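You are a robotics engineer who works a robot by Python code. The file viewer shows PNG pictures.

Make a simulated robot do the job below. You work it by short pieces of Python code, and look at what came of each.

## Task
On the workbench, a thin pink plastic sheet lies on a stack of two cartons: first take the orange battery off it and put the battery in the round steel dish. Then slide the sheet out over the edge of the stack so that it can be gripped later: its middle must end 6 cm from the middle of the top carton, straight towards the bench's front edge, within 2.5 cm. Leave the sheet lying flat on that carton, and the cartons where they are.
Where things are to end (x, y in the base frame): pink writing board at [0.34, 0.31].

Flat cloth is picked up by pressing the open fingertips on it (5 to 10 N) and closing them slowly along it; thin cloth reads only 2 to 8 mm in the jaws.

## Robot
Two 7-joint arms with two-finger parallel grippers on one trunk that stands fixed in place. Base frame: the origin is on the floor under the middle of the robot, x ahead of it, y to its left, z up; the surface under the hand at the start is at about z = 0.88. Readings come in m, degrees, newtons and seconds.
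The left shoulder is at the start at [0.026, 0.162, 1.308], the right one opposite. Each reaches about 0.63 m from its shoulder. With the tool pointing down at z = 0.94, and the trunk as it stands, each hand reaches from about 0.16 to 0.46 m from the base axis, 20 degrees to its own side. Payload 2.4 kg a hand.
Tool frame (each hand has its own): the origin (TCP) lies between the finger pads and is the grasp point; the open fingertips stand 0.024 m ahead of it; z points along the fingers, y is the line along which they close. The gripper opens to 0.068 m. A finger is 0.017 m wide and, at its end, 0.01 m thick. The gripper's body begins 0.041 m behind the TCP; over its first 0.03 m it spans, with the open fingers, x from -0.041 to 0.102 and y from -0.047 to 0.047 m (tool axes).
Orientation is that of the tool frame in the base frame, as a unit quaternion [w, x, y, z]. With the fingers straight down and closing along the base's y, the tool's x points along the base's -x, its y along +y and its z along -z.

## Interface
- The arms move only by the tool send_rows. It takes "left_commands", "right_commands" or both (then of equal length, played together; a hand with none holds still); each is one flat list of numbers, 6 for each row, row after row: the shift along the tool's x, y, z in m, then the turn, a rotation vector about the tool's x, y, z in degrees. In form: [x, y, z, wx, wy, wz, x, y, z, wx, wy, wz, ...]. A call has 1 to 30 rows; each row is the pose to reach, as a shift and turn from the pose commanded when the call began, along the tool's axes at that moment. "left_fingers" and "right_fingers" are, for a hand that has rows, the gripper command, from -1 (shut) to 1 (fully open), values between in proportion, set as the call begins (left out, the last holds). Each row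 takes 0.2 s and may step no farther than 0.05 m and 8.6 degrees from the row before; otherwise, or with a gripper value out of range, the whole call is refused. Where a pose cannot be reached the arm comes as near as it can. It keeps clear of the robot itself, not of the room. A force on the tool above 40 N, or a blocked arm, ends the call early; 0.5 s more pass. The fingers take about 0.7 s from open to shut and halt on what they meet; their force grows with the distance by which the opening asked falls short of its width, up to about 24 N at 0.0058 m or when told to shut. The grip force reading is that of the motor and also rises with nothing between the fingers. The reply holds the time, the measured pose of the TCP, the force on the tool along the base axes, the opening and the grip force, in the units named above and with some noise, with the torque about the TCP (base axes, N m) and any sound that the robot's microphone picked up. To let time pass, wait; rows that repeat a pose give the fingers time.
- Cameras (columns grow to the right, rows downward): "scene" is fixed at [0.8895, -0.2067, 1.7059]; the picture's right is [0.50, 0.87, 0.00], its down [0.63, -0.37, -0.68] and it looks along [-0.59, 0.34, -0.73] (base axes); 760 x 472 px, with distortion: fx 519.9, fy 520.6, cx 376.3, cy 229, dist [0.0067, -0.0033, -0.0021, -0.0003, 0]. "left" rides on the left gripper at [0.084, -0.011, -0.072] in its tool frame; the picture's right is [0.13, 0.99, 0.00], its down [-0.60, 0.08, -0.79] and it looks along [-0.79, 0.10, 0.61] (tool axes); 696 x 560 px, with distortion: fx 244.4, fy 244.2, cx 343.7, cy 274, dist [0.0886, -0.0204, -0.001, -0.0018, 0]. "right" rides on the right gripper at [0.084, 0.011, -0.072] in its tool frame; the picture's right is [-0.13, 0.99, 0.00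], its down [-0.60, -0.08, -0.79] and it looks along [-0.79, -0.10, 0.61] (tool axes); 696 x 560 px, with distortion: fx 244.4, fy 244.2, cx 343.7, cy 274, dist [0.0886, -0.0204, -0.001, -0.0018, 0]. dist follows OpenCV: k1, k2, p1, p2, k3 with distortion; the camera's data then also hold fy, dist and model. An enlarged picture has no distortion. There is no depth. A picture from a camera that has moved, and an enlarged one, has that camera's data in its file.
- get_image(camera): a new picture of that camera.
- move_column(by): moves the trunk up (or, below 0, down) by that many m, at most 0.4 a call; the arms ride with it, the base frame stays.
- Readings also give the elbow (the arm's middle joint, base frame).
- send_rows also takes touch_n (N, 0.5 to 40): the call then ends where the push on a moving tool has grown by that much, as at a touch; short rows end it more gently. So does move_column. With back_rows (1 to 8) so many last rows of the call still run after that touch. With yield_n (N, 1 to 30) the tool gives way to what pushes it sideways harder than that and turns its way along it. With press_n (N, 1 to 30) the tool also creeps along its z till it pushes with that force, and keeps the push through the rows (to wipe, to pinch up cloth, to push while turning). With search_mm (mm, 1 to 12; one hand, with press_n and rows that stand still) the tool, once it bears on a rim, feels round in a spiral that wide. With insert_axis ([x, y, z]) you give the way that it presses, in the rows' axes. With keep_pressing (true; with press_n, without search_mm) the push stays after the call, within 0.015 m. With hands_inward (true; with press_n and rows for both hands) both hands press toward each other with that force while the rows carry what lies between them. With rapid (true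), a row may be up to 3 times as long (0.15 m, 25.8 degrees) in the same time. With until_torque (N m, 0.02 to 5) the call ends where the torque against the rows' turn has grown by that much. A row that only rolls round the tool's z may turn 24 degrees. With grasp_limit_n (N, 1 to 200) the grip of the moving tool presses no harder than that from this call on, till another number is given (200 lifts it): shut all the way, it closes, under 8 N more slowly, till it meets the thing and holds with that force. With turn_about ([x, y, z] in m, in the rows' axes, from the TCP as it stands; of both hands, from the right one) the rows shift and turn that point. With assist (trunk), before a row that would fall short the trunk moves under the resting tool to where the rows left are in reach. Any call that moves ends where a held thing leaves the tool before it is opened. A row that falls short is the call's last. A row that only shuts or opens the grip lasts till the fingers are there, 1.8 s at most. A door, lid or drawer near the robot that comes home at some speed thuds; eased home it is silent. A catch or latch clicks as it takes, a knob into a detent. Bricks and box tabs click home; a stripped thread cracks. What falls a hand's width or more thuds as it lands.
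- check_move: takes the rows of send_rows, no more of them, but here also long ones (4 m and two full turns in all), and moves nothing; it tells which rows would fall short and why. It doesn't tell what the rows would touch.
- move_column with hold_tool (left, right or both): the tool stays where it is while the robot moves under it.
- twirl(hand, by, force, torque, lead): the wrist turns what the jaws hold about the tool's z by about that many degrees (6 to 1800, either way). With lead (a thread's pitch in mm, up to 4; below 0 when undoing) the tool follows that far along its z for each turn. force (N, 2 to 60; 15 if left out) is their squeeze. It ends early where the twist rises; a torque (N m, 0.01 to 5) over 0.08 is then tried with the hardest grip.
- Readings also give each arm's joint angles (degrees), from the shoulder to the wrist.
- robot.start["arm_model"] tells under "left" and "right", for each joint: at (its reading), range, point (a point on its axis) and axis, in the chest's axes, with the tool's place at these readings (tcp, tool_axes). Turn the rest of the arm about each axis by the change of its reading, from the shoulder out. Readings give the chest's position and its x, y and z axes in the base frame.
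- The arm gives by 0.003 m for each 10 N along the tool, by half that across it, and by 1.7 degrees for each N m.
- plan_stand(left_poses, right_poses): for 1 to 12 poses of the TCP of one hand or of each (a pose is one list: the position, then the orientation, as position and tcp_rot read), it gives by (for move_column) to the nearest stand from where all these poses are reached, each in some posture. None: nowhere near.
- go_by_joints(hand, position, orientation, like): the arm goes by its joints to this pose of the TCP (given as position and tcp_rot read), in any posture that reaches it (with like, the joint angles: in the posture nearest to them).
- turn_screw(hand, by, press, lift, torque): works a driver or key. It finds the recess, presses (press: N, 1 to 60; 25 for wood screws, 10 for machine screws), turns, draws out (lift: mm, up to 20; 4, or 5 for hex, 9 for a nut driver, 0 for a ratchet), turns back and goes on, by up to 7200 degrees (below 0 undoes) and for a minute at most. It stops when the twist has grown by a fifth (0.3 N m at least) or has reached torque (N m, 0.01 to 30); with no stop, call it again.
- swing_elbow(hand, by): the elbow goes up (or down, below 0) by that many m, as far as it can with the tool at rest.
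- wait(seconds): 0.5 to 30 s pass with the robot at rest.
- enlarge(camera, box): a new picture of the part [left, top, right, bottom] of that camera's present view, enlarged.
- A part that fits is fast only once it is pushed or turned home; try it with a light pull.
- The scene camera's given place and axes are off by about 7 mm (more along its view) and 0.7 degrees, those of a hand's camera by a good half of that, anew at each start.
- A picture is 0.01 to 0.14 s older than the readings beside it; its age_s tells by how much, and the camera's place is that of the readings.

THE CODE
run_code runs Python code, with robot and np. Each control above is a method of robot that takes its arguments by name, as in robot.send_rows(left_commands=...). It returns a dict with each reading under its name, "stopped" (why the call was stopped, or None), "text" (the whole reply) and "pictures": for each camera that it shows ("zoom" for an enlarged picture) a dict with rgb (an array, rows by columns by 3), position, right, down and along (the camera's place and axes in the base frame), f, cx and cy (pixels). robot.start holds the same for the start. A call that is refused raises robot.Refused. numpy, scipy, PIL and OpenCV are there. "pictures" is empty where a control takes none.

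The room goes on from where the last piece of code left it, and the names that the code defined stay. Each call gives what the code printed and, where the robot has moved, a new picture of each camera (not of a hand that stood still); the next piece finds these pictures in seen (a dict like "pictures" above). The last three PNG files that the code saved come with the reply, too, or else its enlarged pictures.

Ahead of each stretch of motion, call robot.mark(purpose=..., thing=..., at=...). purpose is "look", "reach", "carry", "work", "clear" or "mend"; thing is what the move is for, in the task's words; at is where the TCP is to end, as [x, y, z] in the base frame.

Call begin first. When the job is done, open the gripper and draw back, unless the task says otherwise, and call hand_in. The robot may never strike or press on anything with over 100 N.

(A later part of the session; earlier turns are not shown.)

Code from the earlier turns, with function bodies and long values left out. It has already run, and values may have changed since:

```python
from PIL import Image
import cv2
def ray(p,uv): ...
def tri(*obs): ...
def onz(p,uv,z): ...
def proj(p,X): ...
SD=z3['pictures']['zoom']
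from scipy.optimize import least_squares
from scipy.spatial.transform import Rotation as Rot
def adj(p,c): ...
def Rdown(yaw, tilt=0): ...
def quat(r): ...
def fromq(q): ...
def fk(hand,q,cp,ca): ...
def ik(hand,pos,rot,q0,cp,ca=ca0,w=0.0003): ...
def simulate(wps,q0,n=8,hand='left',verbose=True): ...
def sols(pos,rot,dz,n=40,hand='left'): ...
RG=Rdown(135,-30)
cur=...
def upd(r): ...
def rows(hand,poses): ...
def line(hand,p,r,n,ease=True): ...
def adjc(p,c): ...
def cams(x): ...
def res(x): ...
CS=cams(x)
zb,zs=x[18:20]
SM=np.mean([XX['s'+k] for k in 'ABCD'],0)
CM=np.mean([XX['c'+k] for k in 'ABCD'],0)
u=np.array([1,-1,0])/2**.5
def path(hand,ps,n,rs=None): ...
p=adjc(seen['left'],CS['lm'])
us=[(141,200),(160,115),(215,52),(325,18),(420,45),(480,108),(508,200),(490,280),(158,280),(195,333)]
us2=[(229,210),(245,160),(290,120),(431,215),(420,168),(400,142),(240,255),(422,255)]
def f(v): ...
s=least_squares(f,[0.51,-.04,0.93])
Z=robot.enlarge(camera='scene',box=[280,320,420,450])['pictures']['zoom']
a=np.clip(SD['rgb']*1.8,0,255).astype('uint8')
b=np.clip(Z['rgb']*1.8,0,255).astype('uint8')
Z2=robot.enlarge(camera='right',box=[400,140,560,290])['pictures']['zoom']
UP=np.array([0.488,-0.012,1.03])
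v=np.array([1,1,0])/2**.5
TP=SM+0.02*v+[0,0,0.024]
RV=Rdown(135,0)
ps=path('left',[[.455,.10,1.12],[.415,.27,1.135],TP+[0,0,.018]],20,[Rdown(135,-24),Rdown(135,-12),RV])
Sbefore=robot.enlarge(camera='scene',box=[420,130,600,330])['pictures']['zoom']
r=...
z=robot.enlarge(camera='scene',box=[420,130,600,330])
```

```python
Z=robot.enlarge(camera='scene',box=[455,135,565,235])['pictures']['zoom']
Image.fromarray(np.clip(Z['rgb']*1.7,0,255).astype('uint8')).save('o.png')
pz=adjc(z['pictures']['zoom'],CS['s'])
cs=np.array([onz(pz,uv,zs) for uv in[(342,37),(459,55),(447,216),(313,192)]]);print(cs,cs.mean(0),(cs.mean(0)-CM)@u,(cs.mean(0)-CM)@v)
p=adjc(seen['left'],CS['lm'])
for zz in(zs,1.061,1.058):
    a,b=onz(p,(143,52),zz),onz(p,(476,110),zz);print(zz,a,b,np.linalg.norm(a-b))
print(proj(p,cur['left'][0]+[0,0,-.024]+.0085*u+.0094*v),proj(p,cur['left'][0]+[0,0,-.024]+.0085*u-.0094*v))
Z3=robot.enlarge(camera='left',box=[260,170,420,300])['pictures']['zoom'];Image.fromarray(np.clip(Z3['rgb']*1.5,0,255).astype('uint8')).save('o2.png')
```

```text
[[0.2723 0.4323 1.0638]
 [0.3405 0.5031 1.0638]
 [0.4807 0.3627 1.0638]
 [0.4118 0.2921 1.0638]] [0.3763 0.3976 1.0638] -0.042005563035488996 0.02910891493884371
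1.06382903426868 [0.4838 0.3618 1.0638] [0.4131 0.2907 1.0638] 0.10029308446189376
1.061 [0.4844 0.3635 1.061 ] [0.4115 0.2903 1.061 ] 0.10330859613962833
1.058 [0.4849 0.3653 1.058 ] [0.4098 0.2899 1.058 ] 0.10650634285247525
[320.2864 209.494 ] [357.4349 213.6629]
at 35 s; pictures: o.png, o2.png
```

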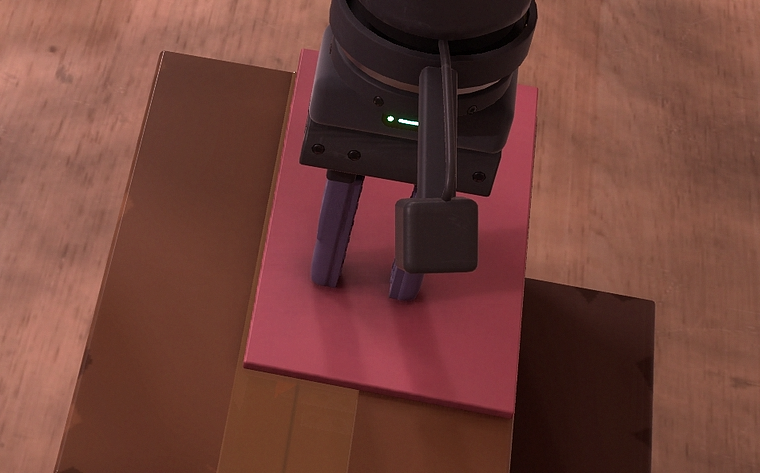

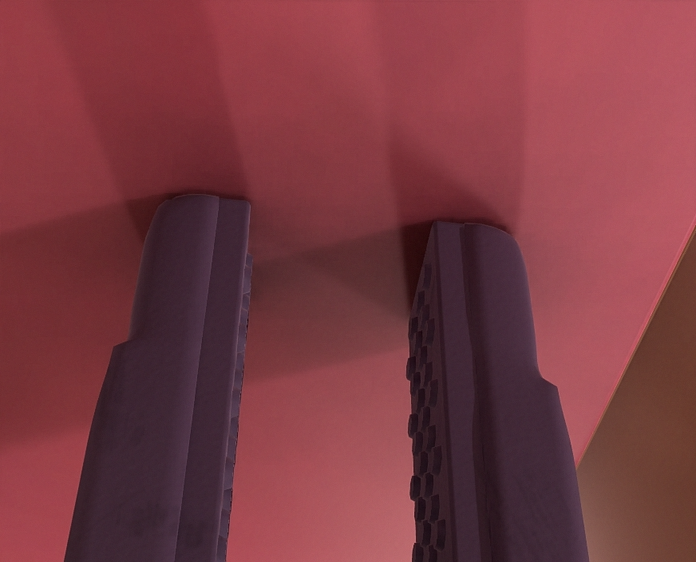

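```python
SM2=np.array([0.377,0.3972,zs]);TP2=SM2+0.018*v;TP2[2]=1.0835
cur['left']=(np.array([0.3993,0.3608,1.0809]),RV)
mid=(cur['left'][0]+TP2)/2
ps=[(cur['left'][0]+[0,0,.006],RV),(cur['left'][0]+[-.0004,.002,.013],RV),(cur['left'][0]+[-.002,.011,.016],RV),([mid[0],mid[1],1.098],RV),(TP2+[.002,-.010,.013],RV),(TP2+[0,-.002,.010],RV),(TP2+[0,0,.007],RV)]
GO=np.array([0.342,0.306,zs])
c=robot.check_move(left_commands=rows('left',ps+[(TP2,RV),(TP2+GO-SM2,RV)]));print(c['text'])
if 'every row is in reach' in c['text']:
    robot.mark(purpose='mend',thing='pink plastic sheet',at=list(map(float,TP2)))
    r=robot.send_rows(left_commands=rows('left',ps));upd(r);print(r['stopped'],r['left_position'],r['left_force'])
    r=robot.send_rows(left_commands=rows('left',[(TP2+[0,0,h],RV) for h in(.005,.003,.002,.001,.0005,0,-.0005,-.001,-.001,-.001)]),touch_n=2.5);upd(r);print(r['text'])
    z=robot.enlarge(camera='scene',box=[420,130,600,330])
```

```text
every row is in reach
None [0.3908, 0.4103, 1.0905] [-0.1, -0.1, 0.1]
clock: 39.2
left_position: [0.3898, 0.4096, 1.0852]
left_tcp_rot: [0.0, 0.924, -0.383, 0.0]
left_force: [0.3, -0.3, -0.5]
left_mean force: [0.08, -0.16, -0.03]
left_wrist_torque: [-0.03, -0.03, -0.02]
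left_finger_gap: 0.0187
left_grasp_force: 0.1
left_joint angles: [123.5, 55.8, -99.2, 46.4, -88.6, 110.3, -55.4]
left_elbow: [0.1841, 0.3467, 1.177]
right_position: [0.2987, -0.201, 1.1171]
right_tcp_rot: [-0.001, 0.001, 1.0, -0.001]
right_force: [0.3, -0.1, -0.1]
right_mean force: [0.19, 0.46, 0.11]
right_wrist_torque: [0.03, 0.01, -0.03]
right_finger_gap: 0.068
right_grasp_force: 0.1
right_joint angles: [123.5, 59.3, -79.8, 110.2, -63.0, 115.7, -121.5]
right_elbow: [0.172, -0.3556, 1.1774]
left joints allow a turn about the tool's z of: [110.0, -220.0]
trunk travel left (down, up): [-0.321, 0.529]
chest position: [0.0309, 0.0019, 1.1092]
chest axes: [[0.9943, -0.0001, -0.1067], [0.0, 1.0, -0.0008], [0.1067, 0.0008, 0.9943]]
at 39 s; pictures: scene, left, 143_zoom.png
```

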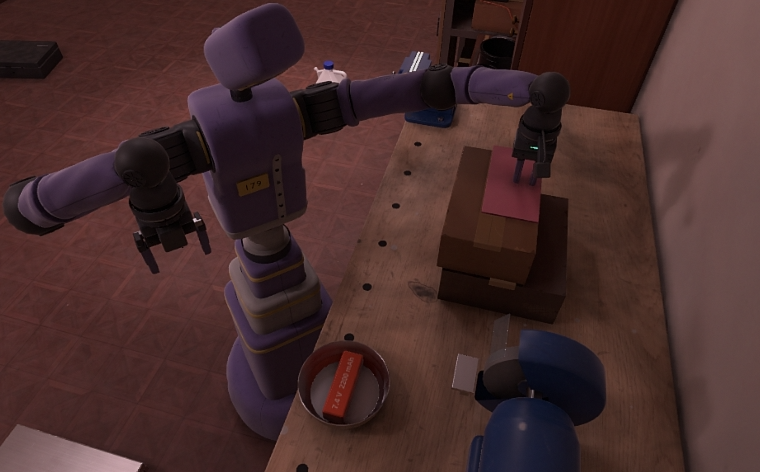

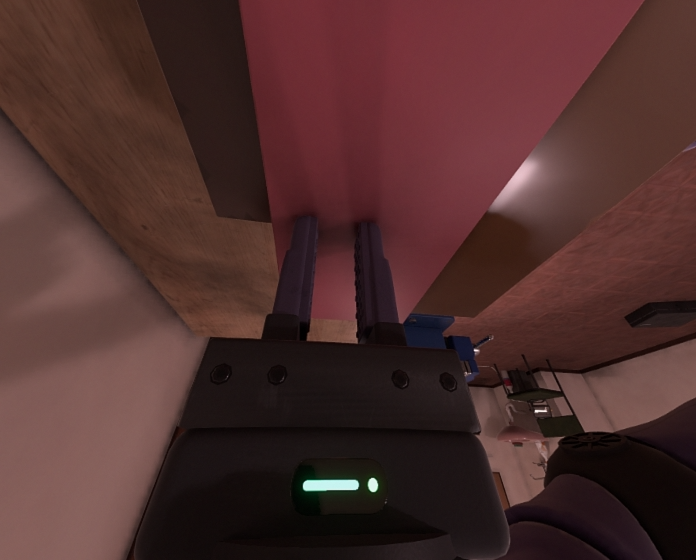

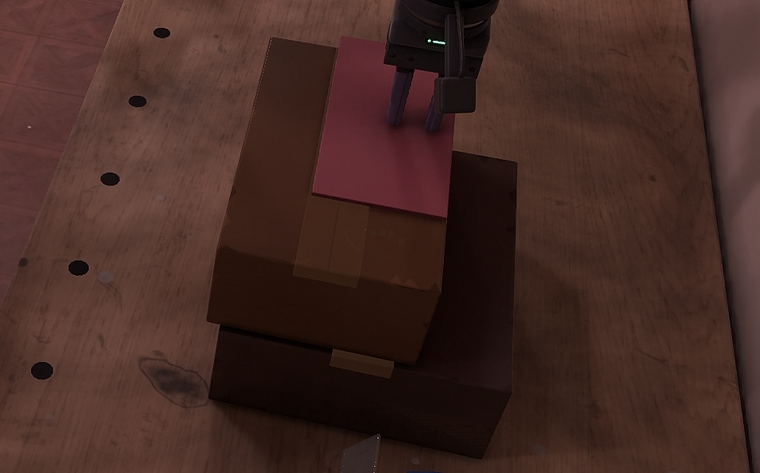

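```python
D=GO-SM2;print(D,np.linalg.norm(D))
P_start=cur['left'][0].copy();cur['left']=(P_start,RV)
robot.mark(purpose='work',thing='pink plastic sheet',at=list(map(float,P_start+0.35*D)))
ps=[(P_start,RV)]*3+line('left',P_start+0.35*D,RV,8)
r=robot.send_rows(left_commands=rows('left',ps),press_n=4,keep_pressing=True);upd(r);print(r['text'])
z=robot.enlarge(camera='scene',box=[420,130,600,330])
```

```text
[-0.035  -0.0912  0.    ] 0.09768541344540647
clock: 41.8
left_position: [0.3768, 0.3775, 1.0814]
left_tcp_rot: [0.0, 0.924, -0.383, 0.0]
left_force: [0.2, 1.8, 5.0]
left_still pressing with: 4
left_wrist_torque: [0.0, 0.03, -0.04]
left_finger_gap: 0.0187
left_grasp_force: 0.1
left_joint angles: [124.1, 61.8, -97.3, 64.9, -85.6, 111.3, -42.0]
left_elbow: [0.1658, 0.3594, 1.1714]
right_position: [0.2986, -0.2012, 1.1171]
right_tcp_rot: [-0.001, 0.001, 1.0, -0.001]
right_force: [0.1, 0.0, -0.6]
right_wrist_torque: [0.04, 0.05, 0.02]
right_finger_gap: 0.068
right_grasp_force: 0.0
right_joint angles: [123.4, 59.2, -79.8, 110.0, -63.0, 115.7, -121.6]
right_elbow: [0.1723, -0.3544, 1.1767]
left joints allow a turn about the tool's z of: [130.0, -210.0]
trunk travel left (down, up): [-0.321, 0.529]
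chest position: [0.0293, 0.0011, 1.1086]
chest axes: [[0.9943, -0.0001, -0.1062], [0.0, 1.0, -0.0006], [0.1062, 0.0006, 0.9943]]
at 42 s; pictures: scene, left, 146_zoom.png
```

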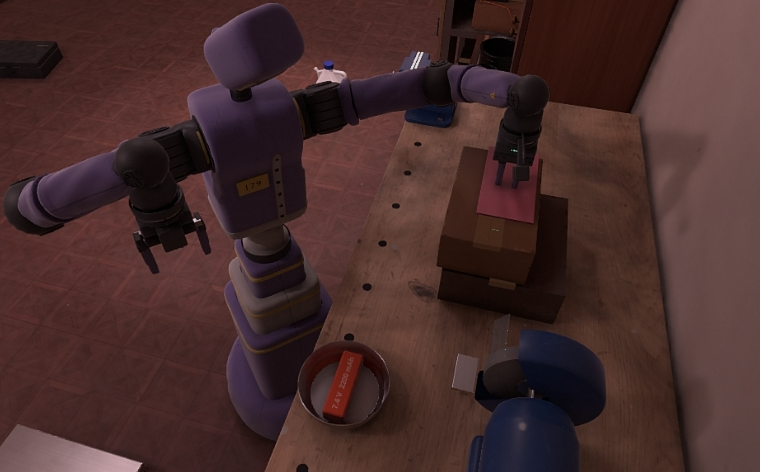

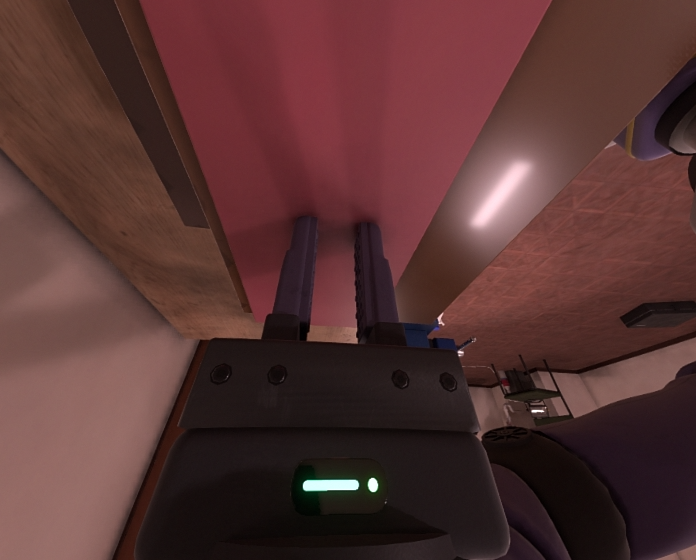

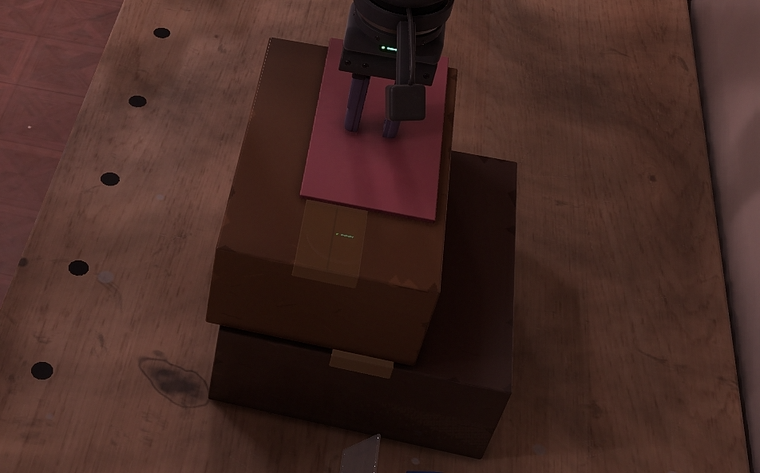

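```python
def sheet_from(zp,Dpx,Cpx):
    pz=adjc(zp,CS['s']);d,c=onz(pz,Dpx,zs),onz(pz,Cpx,zs);w=(c-d)/np.linalg.norm(c-d)
    m=(c+d)/2+0.0993*np.array([-w[1],w[0],0])
    print('sheet',m,'u,v',(m-CM)@u,(m-CM)@v,'angle',np.degrees(np.arctan2(w[1],w[0])),'w',np.linalg.norm(c-d),'finger rel',(cur['left'][0]-m)@u,(cur['left'][0]-m)@v);return m
m=sheet_from(z['pictures']['zoom'],(301,194),(436,219))
D=GO-m;print(D)
P_start=cur['left'][0].copy();cur['left']=(P_start,RV)
robot.mark(purpose='work',thing='pink plastic sheet',at=list(map(float,P_start+0.5*D)))
r=robot.send_rows(left_commands=rows('left',line('left',P_start+0.5*D,RV,10)),press_n=3.5,keep_pressing=True);upd(r);print(r['text'])
z=robot.enlarge(camera='scene',box=[420,130,600,330])
```

```text
sheet [0.3735 0.3881 1.0638] u,v -0.03730898836518937 0.020487920111938684 angle 45.24869600180433 w 0.0993575176386108 finger rel 0.009838367317493126 -0.005208484077954505
[-0.0315 -0.0821  0.    ]
clock: 44.3
left_position: [0.361, 0.3359, 1.0829]
left_tcp_rot: [0.0, 0.924, -0.383, 0.0]
left_force: [0.6, 0.1, 0.3]
left_still pressing with: 3.5
left_wrist_torque: [-0.03, -0.03, 0.0]
left_finger_gap: 0.0187
left_grasp_force: 0.1
left_joint angles: [124.5, 65.5, -95.1, 81.1, -81.4, 112.3, -28.2]
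left_elbow: [0.1535, 0.367, 1.1625]
right_position: [0.2987, -0.2012, 1.1171]
right_tcp_rot: [-0.001, 0.001, 1.0, -0.001]
right_force: [-0.4, 0.2, -0.3]
right_wrist_torque: [-0.01, 0.02, -0.02]
right_finger_gap: 0.068
right_grasp_force: 0.1
right_joint angles: [123.5, 59.2, -79.8, 110.0, -63.0, 115.7, -121.5]
right_elbow: [0.1681, -0.355, 1.1762]
left joints allow a turn about the tool's z of: [140.0, -200.0]
trunk travel left (down, up): [-0.321, 0.529]
chest position: [0.0295, 0.0011, 1.1085]
chest axes: [[0.9943, -0.0001, -0.1064], [0.0001, 1.0, -0.0006], [0.1064, 0.0005, 0.9943]]
at 44 s; pictures: scene, left, 149_zoom.png
```

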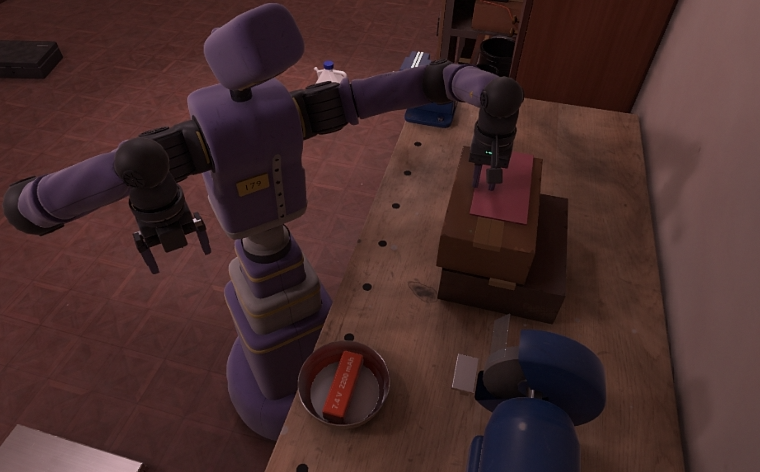

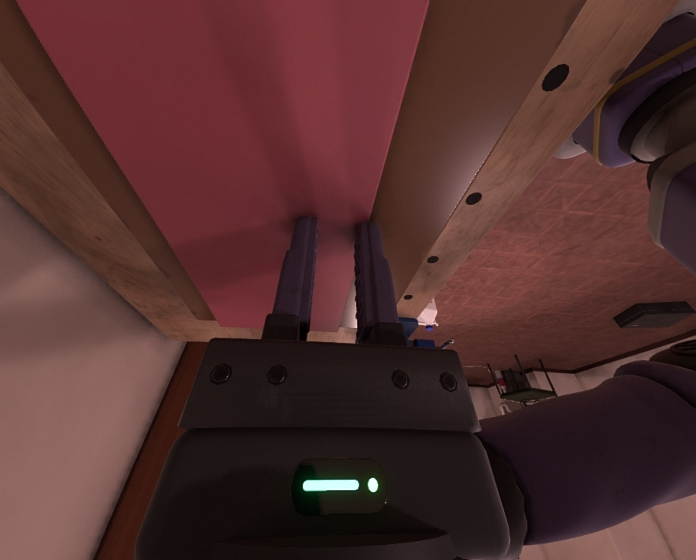

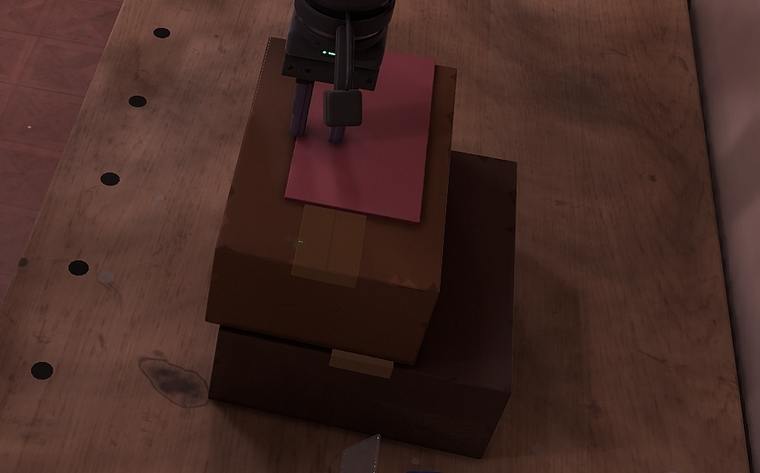

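```python
z=robot.enlarge(camera='scene',box=[420,130,600,330])
def pinkrect(zp):
    im=zp['rgb'].astype(float);R_,G_,B_=im[...,0],im[...,1],im[...,2]
    mk=((R_>60)&(R_>1.9*G_)&(B_>G_+2)).astype('uint8');mk=cv2.morphologyEx(mk,cv2.MORPH_OPEN,np.ones((3,3)))
    n,lab,stt,_=cv2.connectedComponentsWithStats(mk);mk=(lab==1+np.argmax(stt[1:,4])).astype('uint8')
    cn=np.vstack(cv2.findContours(mk,cv2.RETR_EXTERNAL,cv2.CHAIN_APPROX_NONE)[0]).reshape(-1,2)
    pz=adjc(zp,CS['s']);W=np.array([onz(pz,c,zs)[:2] for c in cn])
    (cx,cy),wh,ang=cv2.minAreaRect((W*1000).astype('float32'));m=np.array([cx/1000,cy/1000,zs])
    print('rect',m,'u,v',round((m-CM)@u,4),round((m-CM)@v,4),np.round(wh,1),round(ang,1));return m
pinkrect(Sbefore);pinkrect(z['pictures']['zoom'])
m=sheet_from(z['pictures']['zoom'],(285,197),(420,221))
D=GO-m;print(D,D@u,D@v)
RH=Rot.from_rotvec(np.radians(4.5)*np.cross([0,0,1],v))*RV;print(RH.as_matrix())
tipmid=m+(0.0497+0.003-0.015)*v+(0.0527*(D@u)/(D@v))*u
HK=tipmid+0.0019*v;HK[2]=1.0818;print(HK)
P=cur['left'][0].copy();cur['left']=(P,RV)
ps=path('left',[P+[0,.001,.008],(P+HK)/2+[0,0,.014],HK+[0,-.001,.010],HK+[0,0,.005]],8,[RV,Rot.from_rotvec(np.radians(2.2)*np.cross([0,0,1],v))*RV,RH,RH])
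print(robot.check_move(left_commands=rows('left',ps+[(HK+s*D,RH) for s in(0,.25,.5,.75,1.05)]+[(HK+1.05*D+[0,0,.02],RH)]))['text'])
Z=robot.enlarge(camera='scene',box=[460,180,550,240])['pictures']['zoom'];print(Z['f'])
Image.fromarray(np.clip(Z['rgb']*1.8,0,255).astype('uint8')).save('o.png')
```

```text
rect [0.3853 0.3471 1.0638] u,v -0.0 -0.0002 [ 98.8 199.5] 44.8
rect [0.3698 0.3758 1.0638] u,v -0.0313 0.0091 [ 99.  199.5] 44.8
sheet [0.3689 0.3753 1.0638] u,v -0.03144825551998805 0.008132507370017833 angle 45.920129772718354 w 0.0992531873103495 finger rel 0.022220989426904716 -0.03344100057614152
[-0.0269 -0.0693  0.    ] 0.029928453341838097 -0.06801852217616365
[[ 0.7071 -0.7049 -0.0555]
 [-0.7071 -0.7049 -0.0555]
 [ 0.      0.0785 -0.9969]]
[0.3805 0.4197 1.0818]
every row is in reach
4097.2
at 44 s; pictures: scene, o.png
```

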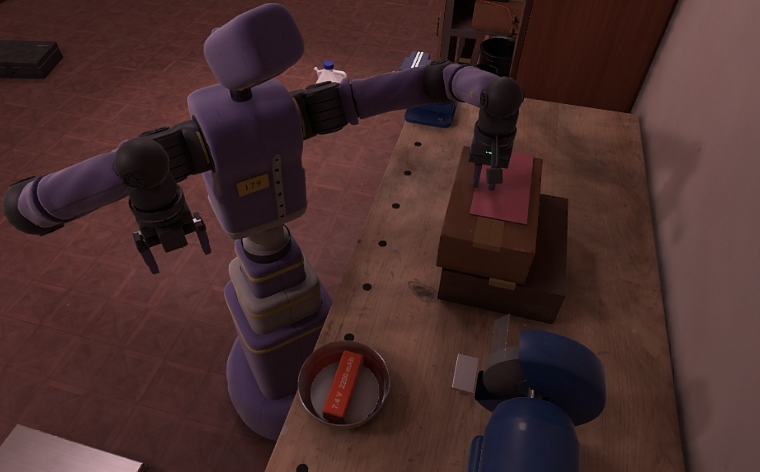

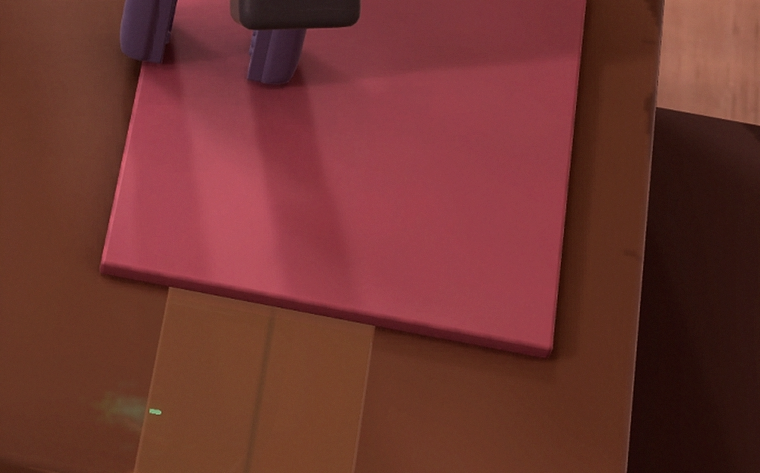

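```python
HK=HK+0.0025*v
ps=path('left',[P+[0,.001,.008],(P+HK)/2+[0,0,.014],HK+[0,-.001,.010],HK+[0,0,.005]],9,[RV,Rot.from_rotvec(np.radians(2.2)*np.cross([0,0,1],v))*RV,RH,RH])
robot.mark(purpose='mend',thing='pink plastic sheet',at=list(map(float,HK)))
r=robot.send_rows(left_commands=rows('left',[(P+[0,0,.005],RV)]+ps[1:]),left_fingers=-0.118);upd(r);print(r['stopped'],r['left_position'],r['left_force'])
r=robot.send_rows(left_commands=rows('left',[(HK+[0,0,h],RH) for h in(.003,.0015,.0005,0,-.0005,-.001)]),touch_n=2.5);upd(r);print(r['text']);print(cur['left'][1].as_matrix())
Z=robot.enlarge(camera='scene',box=[455,135,565,235])['pictures']['zoom'];Image.fromarray(np.clip(Z['rgb']*1.7,0,255).astype('uint8')).save('o.png')
Z3=robot.enlarge(camera='left',box=[250,160,430,300])['pictures']['zoom'];Image.fromarray(np.clip(Z3['rgb']*1.5,0,255).astype('uint8')).save('o2.png')
m=pinkrect(Z)
```

```text
None [0.3826, 0.4241, 1.0852] [0.0, 0.4, -0.1]
clock: 48.4
left_position: [0.382, 0.4189, 1.0821]
left_tcp_rot: [0.04, 0.924, -0.381, -0.016]
left_force: [-0.1, -0.5, 0.8]
left_wrist_torque: [0.0, 0.02, 0.01]
left_finger_gap: 0.0297
left_grasp_force: 0.1
left_joint angles: [122.6, 51.3, -101.6, 32.8, -86.7, 113.1, -64.0]
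left_elbow: [0.2, 0.3321, 1.1769]
right_position: [0.2986, -0.201, 1.1171]
right_tcp_rot: [-0.001, 0.001, 1.0, -0.001]
right_force: [-0.5, -0.9, 0.4]
right_wrist_torque: [0.03, 0.0, 0.02]
right_finger_gap: 0.068
right_grasp_force: 0.2
right_joint angles: [123.6, 59.2, -79.7, 110.1, -62.9, 115.8, -121.5]
right_elbow: [0.1681, -0.355, 1.1762]
left joints allow a turn about the tool's z of: [100.0, -220.0]
trunk travel left (down, up): [-0.321, 0.529]
chest position: [0.0312, 0.0015, 1.1079]
chest axes: [[0.9943, -0.0001, -0.107], [0.0, 1.0, -0.0008], [0.107, 0.0008, 0.9943]]
[[ 0.7094 -0.7023 -0.06  ]
 [-0.7048 -0.7067 -0.0617]
 [ 0.0009  0.086  -0.9963]]
rect [0.3697 0.376  1.0638] u,v -0.0314 0.0092 [ 99.6 200.5] 44.9
at 48 s; pictures: scene, left, o.png, o2.png
```

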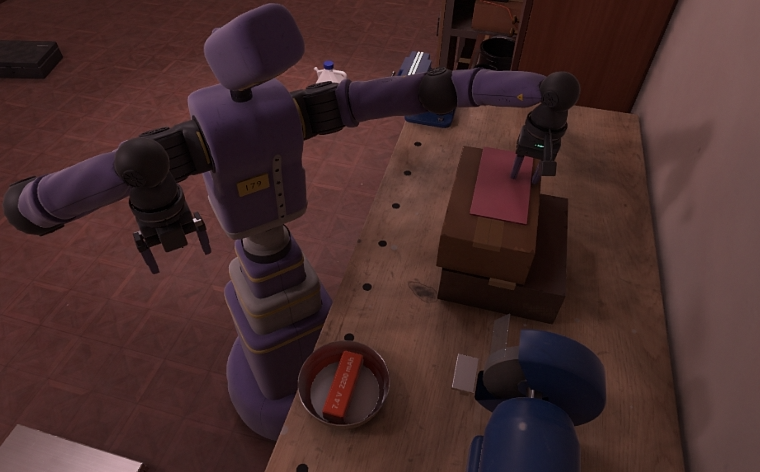

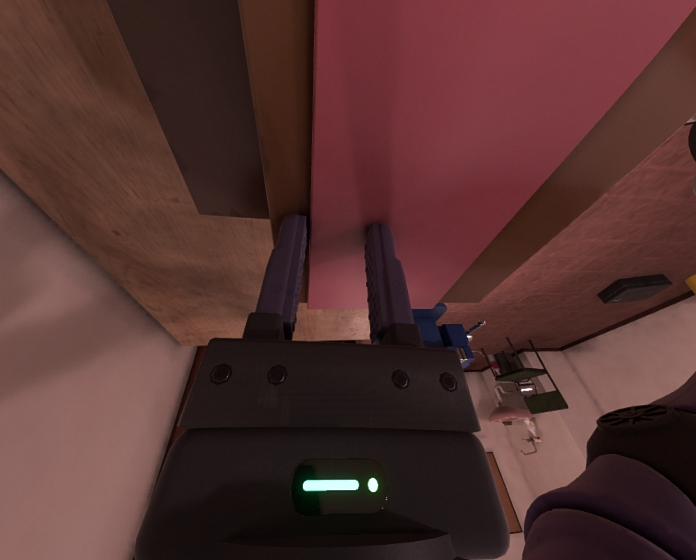

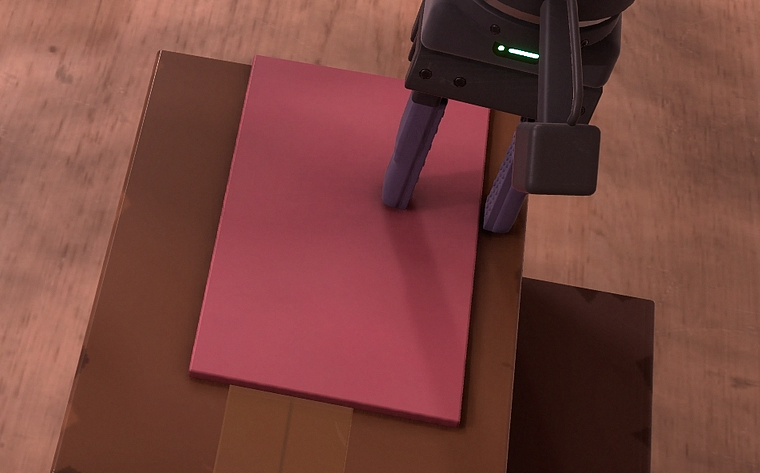

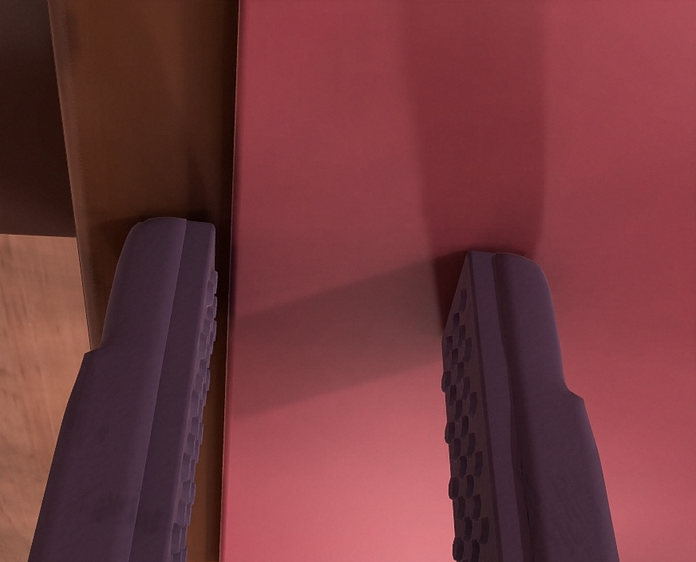

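```python
D=GO-m;P=cur['left'][0].copy();cur['left']=(P,RH)
E=P+0.5*D+[0,0,-.0008]
robot.mark(purpose='work',thing='pink plastic sheet',at=list(map(float,E)))
ps=[(np.r_[p_[:2],E[2]],RH) for p_,_ in line('left',E,RH,8)]
r=robot.send_rows(left_commands=rows('left',ps),touch_n=10);upd(r);print(r['text'])
z=robot.enlarge(camera='scene',box=[420,130,600,330]);m2=pinkrect(z['pictures']['zoom']);print(m2-m,cur['left'][0]-P)
```

```text
clock: 50.7
left_position: [0.3665, 0.3846, 1.0813]
left_tcp_rot: [0.04, 0.924, -0.381, -0.016]
left_force: [-1.0, 2.5, 7.9]
left_wrist_torque: [-0.14, 0.15, 0.05]
left_finger_gap: 0.0297
left_grasp_force: 0.0
left_joint angles: [124.7, 61.5, -98.9, 59.9, -82.8, 114.4, -45.5]
left_elbow: [0.167, 0.3587, 1.1674]
right_position: [0.2987, -0.201, 1.1171]
right_tcp_rot: [-0.001, 0.001, 1.0, -0.001]
right_force: [0.6, 1.0, -0.3]
right_wrist_torque: [0.04, -0.02, 0.01]
right_finger_gap: 0.068
right_grasp_force: 0.1
right_joint angles: [123.5, 59.2, -79.8, 110.0, -63.0, 115.8, -121.5]
right_elbow: [0.1724, -0.3533, 1.1763]
left joints allow a turn about the tool's z of: [120.0, -220.0]
trunk travel left (down, up): [-0.321, 0.529]
chest position: [0.031, 0.0015, 1.1079]
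chest axes: [[0.9943, -0.0001, -0.1068], [0.0, 1.0, -0.0007], [0.1068, 0.0007, 0.9943]]
rect [0.3545 0.3431 1.0638] u,v -0.0189 -0.0248 [ 99.4 199.6] 45.8
[-0.0153 -0.0329  0.    ] [-0.0155 -0.0343 -0.0008]
at 51 s; pictures: scene, left, 161_zoom.png
```

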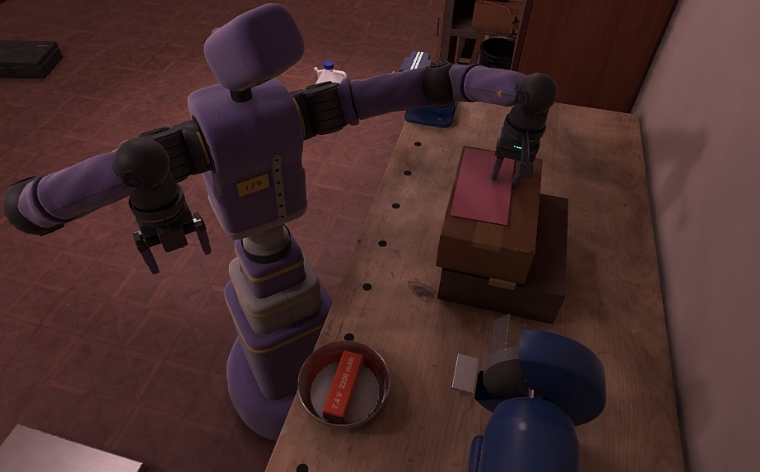

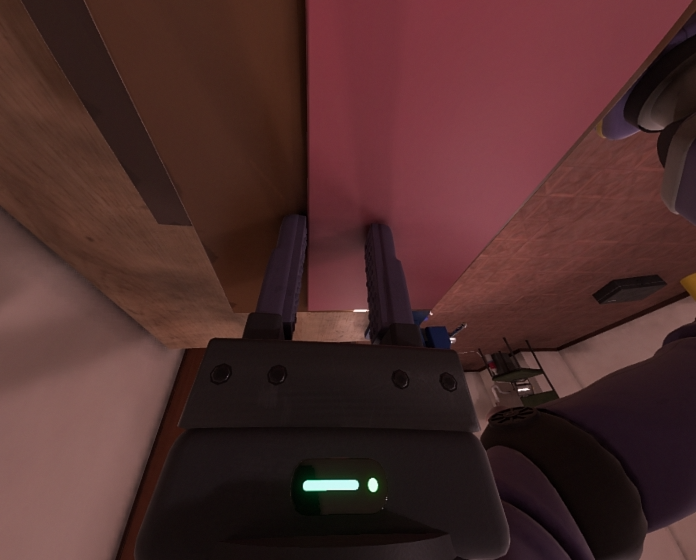

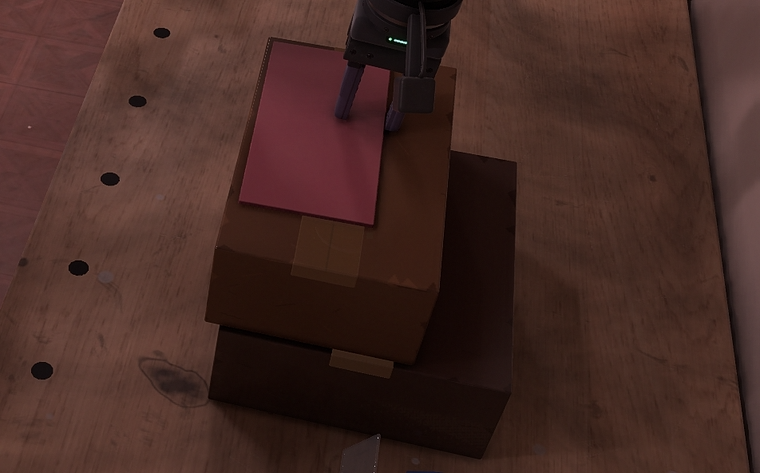

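```python
D=np.array([0.3425,0.3055,zs])-m2;P=cur['left'][0].copy();cur['left']=(P,RH)
E=P+D+[0,0,.0007]
robot.mark(purpose='work',thing='pink plastic sheet',at=list(map(float,E)))
ps=[(np.r_[p_[:2],E[2]],RH) for p_,_ in line('left',E,RH,9)]
r=robot.send_rows(left_commands=rows('left',ps),touch_n=8);upd(r);print(r['text'])
z=robot.enlarge(camera='scene',box=[420,130,600,330]);m3=pinkrect(z['pictures']['zoom']);print(m3-m2,cur['left'][0]-P)
```

```text
clock: 53.6
left_position: [0.3562, 0.3464, 1.0826]
left_tcp_rot: [0.04, 0.924, -0.381, -0.016]
left_force: [-0.3, 0.5, 0.5]
left_wrist_torque: [0.04, -0.03, 0.01]
left_finger_gap: 0.0297
left_grasp_force: 0.1
left_joint angles: [124.9, 65.0, -96.7, 75.0, -78.7, 114.5, -32.6]
left_elbow: [0.1589, 0.3711, 1.1662]
right_position: [0.2988, -0.2011, 1.117]
right_tcp_rot: [-0.001, 0.001, 1.0, -0.001]
right_force: [-1.0, 0.0, -0.8]
right_wrist_torque: [0.02, 0.04, 0.01]
right_finger_gap: 0.068
right_grasp_force: 0.1
right_joint angles: [123.5, 59.2, -79.8, 110.0, -63.0, 115.8, -121.5]
right_elbow: [0.1724, -0.3533, 1.1763]
left joints allow a turn about the tool's z of: [130.0, -200.0]
trunk travel left (down, up): [-0.321, 0.529]
chest position: [0.031, 0.0014, 1.1079]
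chest axes: [[0.9943, -0.0001, -0.1068], [0.0, 1.0, -0.0006], [0.1068, 0.0006, 0.9943]]
rect [0.3364 0.3096 1.0638] u,v -0.008 -0.0613 [ 99.1 200.3] 45.1
[-0.018  -0.0335  0.    ] [-0.0103 -0.0382  0.0013]
at 54 s; pictures: scene, left, 164_zoom.png
```

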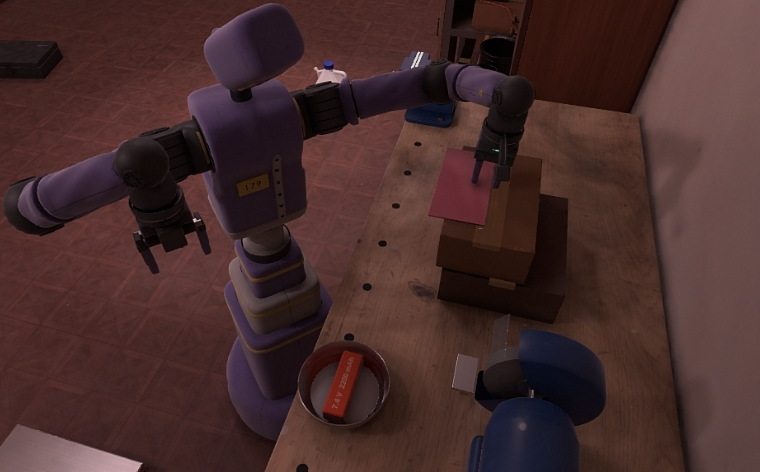

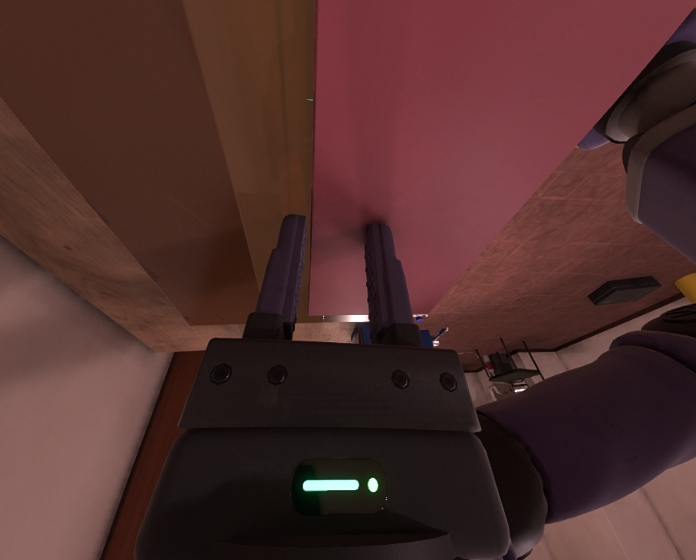

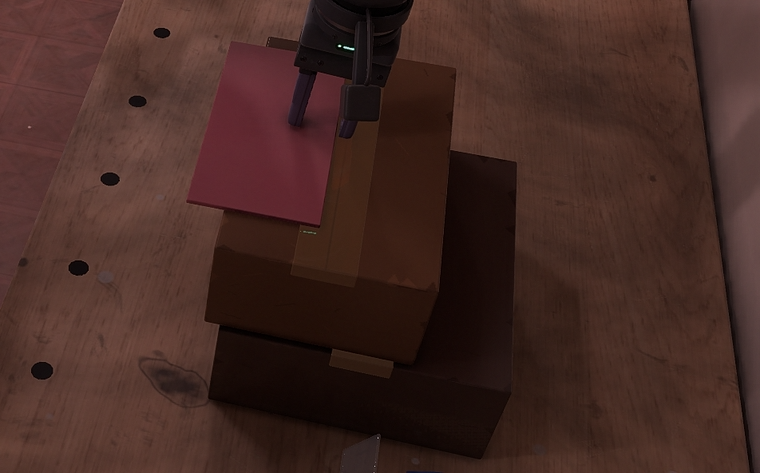

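```python
P=cur['left'][0].copy();cur['left']=(P,RH);END=np.array([0.31,0.33,1.21]);RE=Rdown(135,-35)
c=robot.check_move(left_commands=rows('left',[(P+[0,0,.012],RH),((P+END)/2,Rdown(135,-17)),(END,RE)]));print(c['text'])
robot.mark(purpose='clear',thing='pink plastic sheet',at=list(map(float,END)))
r=robot.send_rows(left_commands=rows('left',[(P+[0,0,.005],RH),(P+[0,0,.012],RH)]));upd(r)
if 'every row is in reach' in c['text']:
    r=robot.send_rows(left_commands=rows('left',line('left',END,RE,8)),left_fingers=1);upd(r);print(r['text'])
z=robot.enlarge(camera='scene',box=[420,130,600,330]);m3=pinkrect(z['pictures']['zoom'])
zd=robot.enlarge(camera='scene',box=[280,320,420,450])
```

```text
every row is in reach
clock: 56.5
left_position: [0.3112, 0.3304, 1.2089]
left_tcp_rot: [0.116, 0.879, -0.37, 0.276]
left_force: [0.0, 0.2, 0.1]
left_wrist_torque: [-0.01, 0.02, 0.01]
left_finger_gap: 0.0675
left_grasp_force: 0.1
left_joint angles: [145.0, 75.0, -86.9, 79.1, -63.0, 111.6, -25.0]
left_elbow: [0.103, 0.3861, 1.1705]
right_position: [0.2987, -0.2009, 1.1171]
right_tcp_rot: [-0.001, 0.001, 1.0, -0.001]
right_force: [0.5, 0.3, 0.0]
right_wrist_torque: [-0.03, 0.0, 0.0]
right_finger_gap: 0.068
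right_grasp_force: 0.1
right_joint angles: [123.6, 59.0, -79.8, 109.8, -63.0, 115.8, -121.6]
right_elbow: [0.1718, -0.3537, 1.1794]
left joints allow a turn about the tool's z of: [140.0, -200.0]
trunk travel left (down, up): [-0.321, 0.529]
chest position: [0.0304, 0.0013, 1.1072]
chest axes: [[0.9943, -0.0001, -0.1066], [0.0, 1.0, -0.0008], [0.1066, 0.0008, 0.9943]]
rect [0.3363 0.3096 1.0638] u,v -0.0081 -0.0614 [ 99.  200.9] 45.2
at 56 s; pictures: scene, left, 169_zoom.png, 170_zoom.png
```

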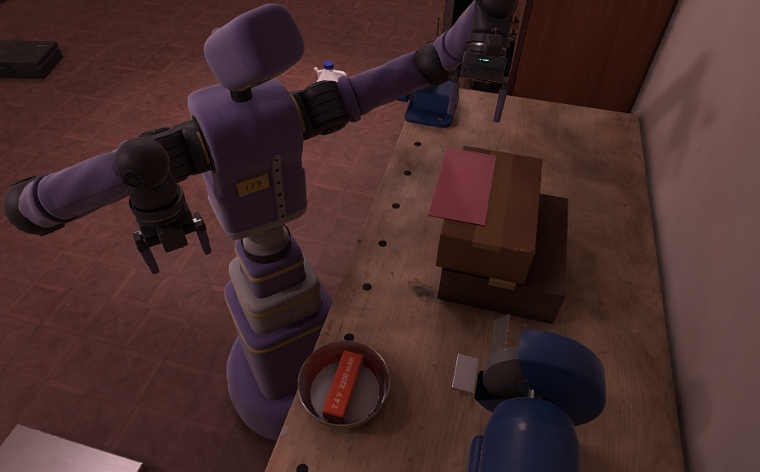

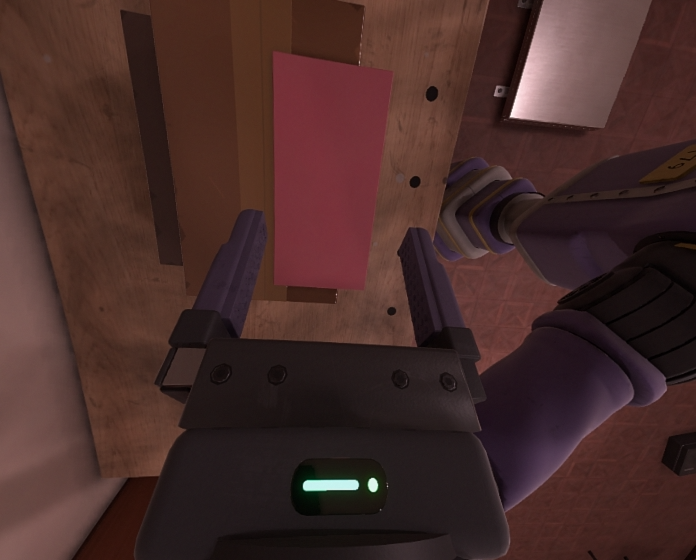

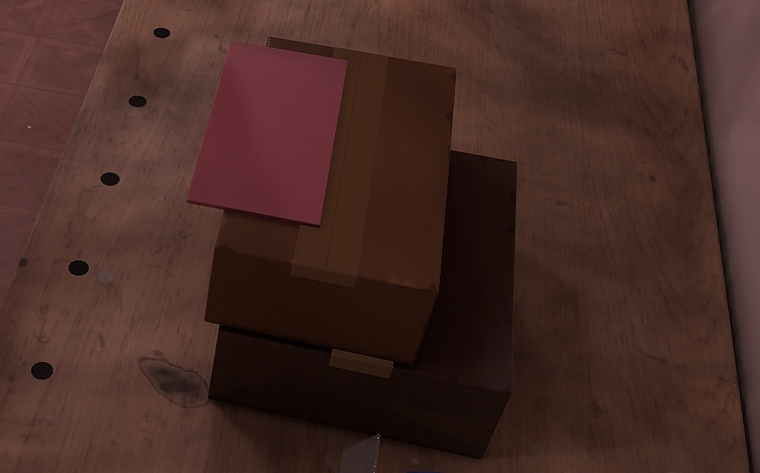

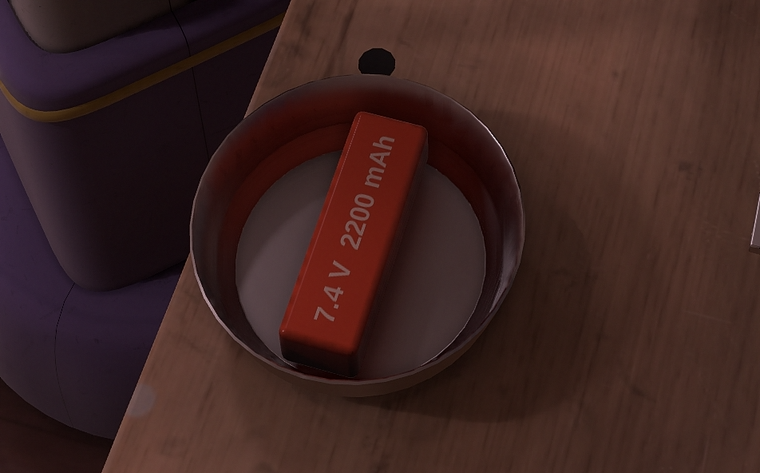

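```python
pz=adjc(z['pictures']['zoom'],CS['s']);pl=adjc(seen['left'],CS['lm'])
Q=np.array([tri((pz,a),(pl,b))[0] for a,b in[((231,42),(364,290)),((347,60),(276,285)),((321,223),(274,52)),((187,200),(392,71))]]);print(Q,Q.mean(0))
C=np.array([onz(pz,a,1.060) for a in[(269,37),(456,68),(439,289),(215,246)]]).mean(0);print(C,C-CM,(Q.mean(0)-C)@u,(Q.mean(0)-C)@v)
```

```text
[[0.2283 0.3484 1.0602]
 [0.298  0.4175 1.0623]
 [0.4402 0.2774 1.0633]
 [0.3715 0.2068 1.0616]] [0.3345 0.3125 1.0619]
[0.3839 0.346  1.06  ] [-0.0015 -0.0013 -0.0001] -0.011268998832427638 -0.058642952279892156
at 56 s; pictures: none, as the robot has not moved
```

Request:
hand_in()

```text
Handed in.
```

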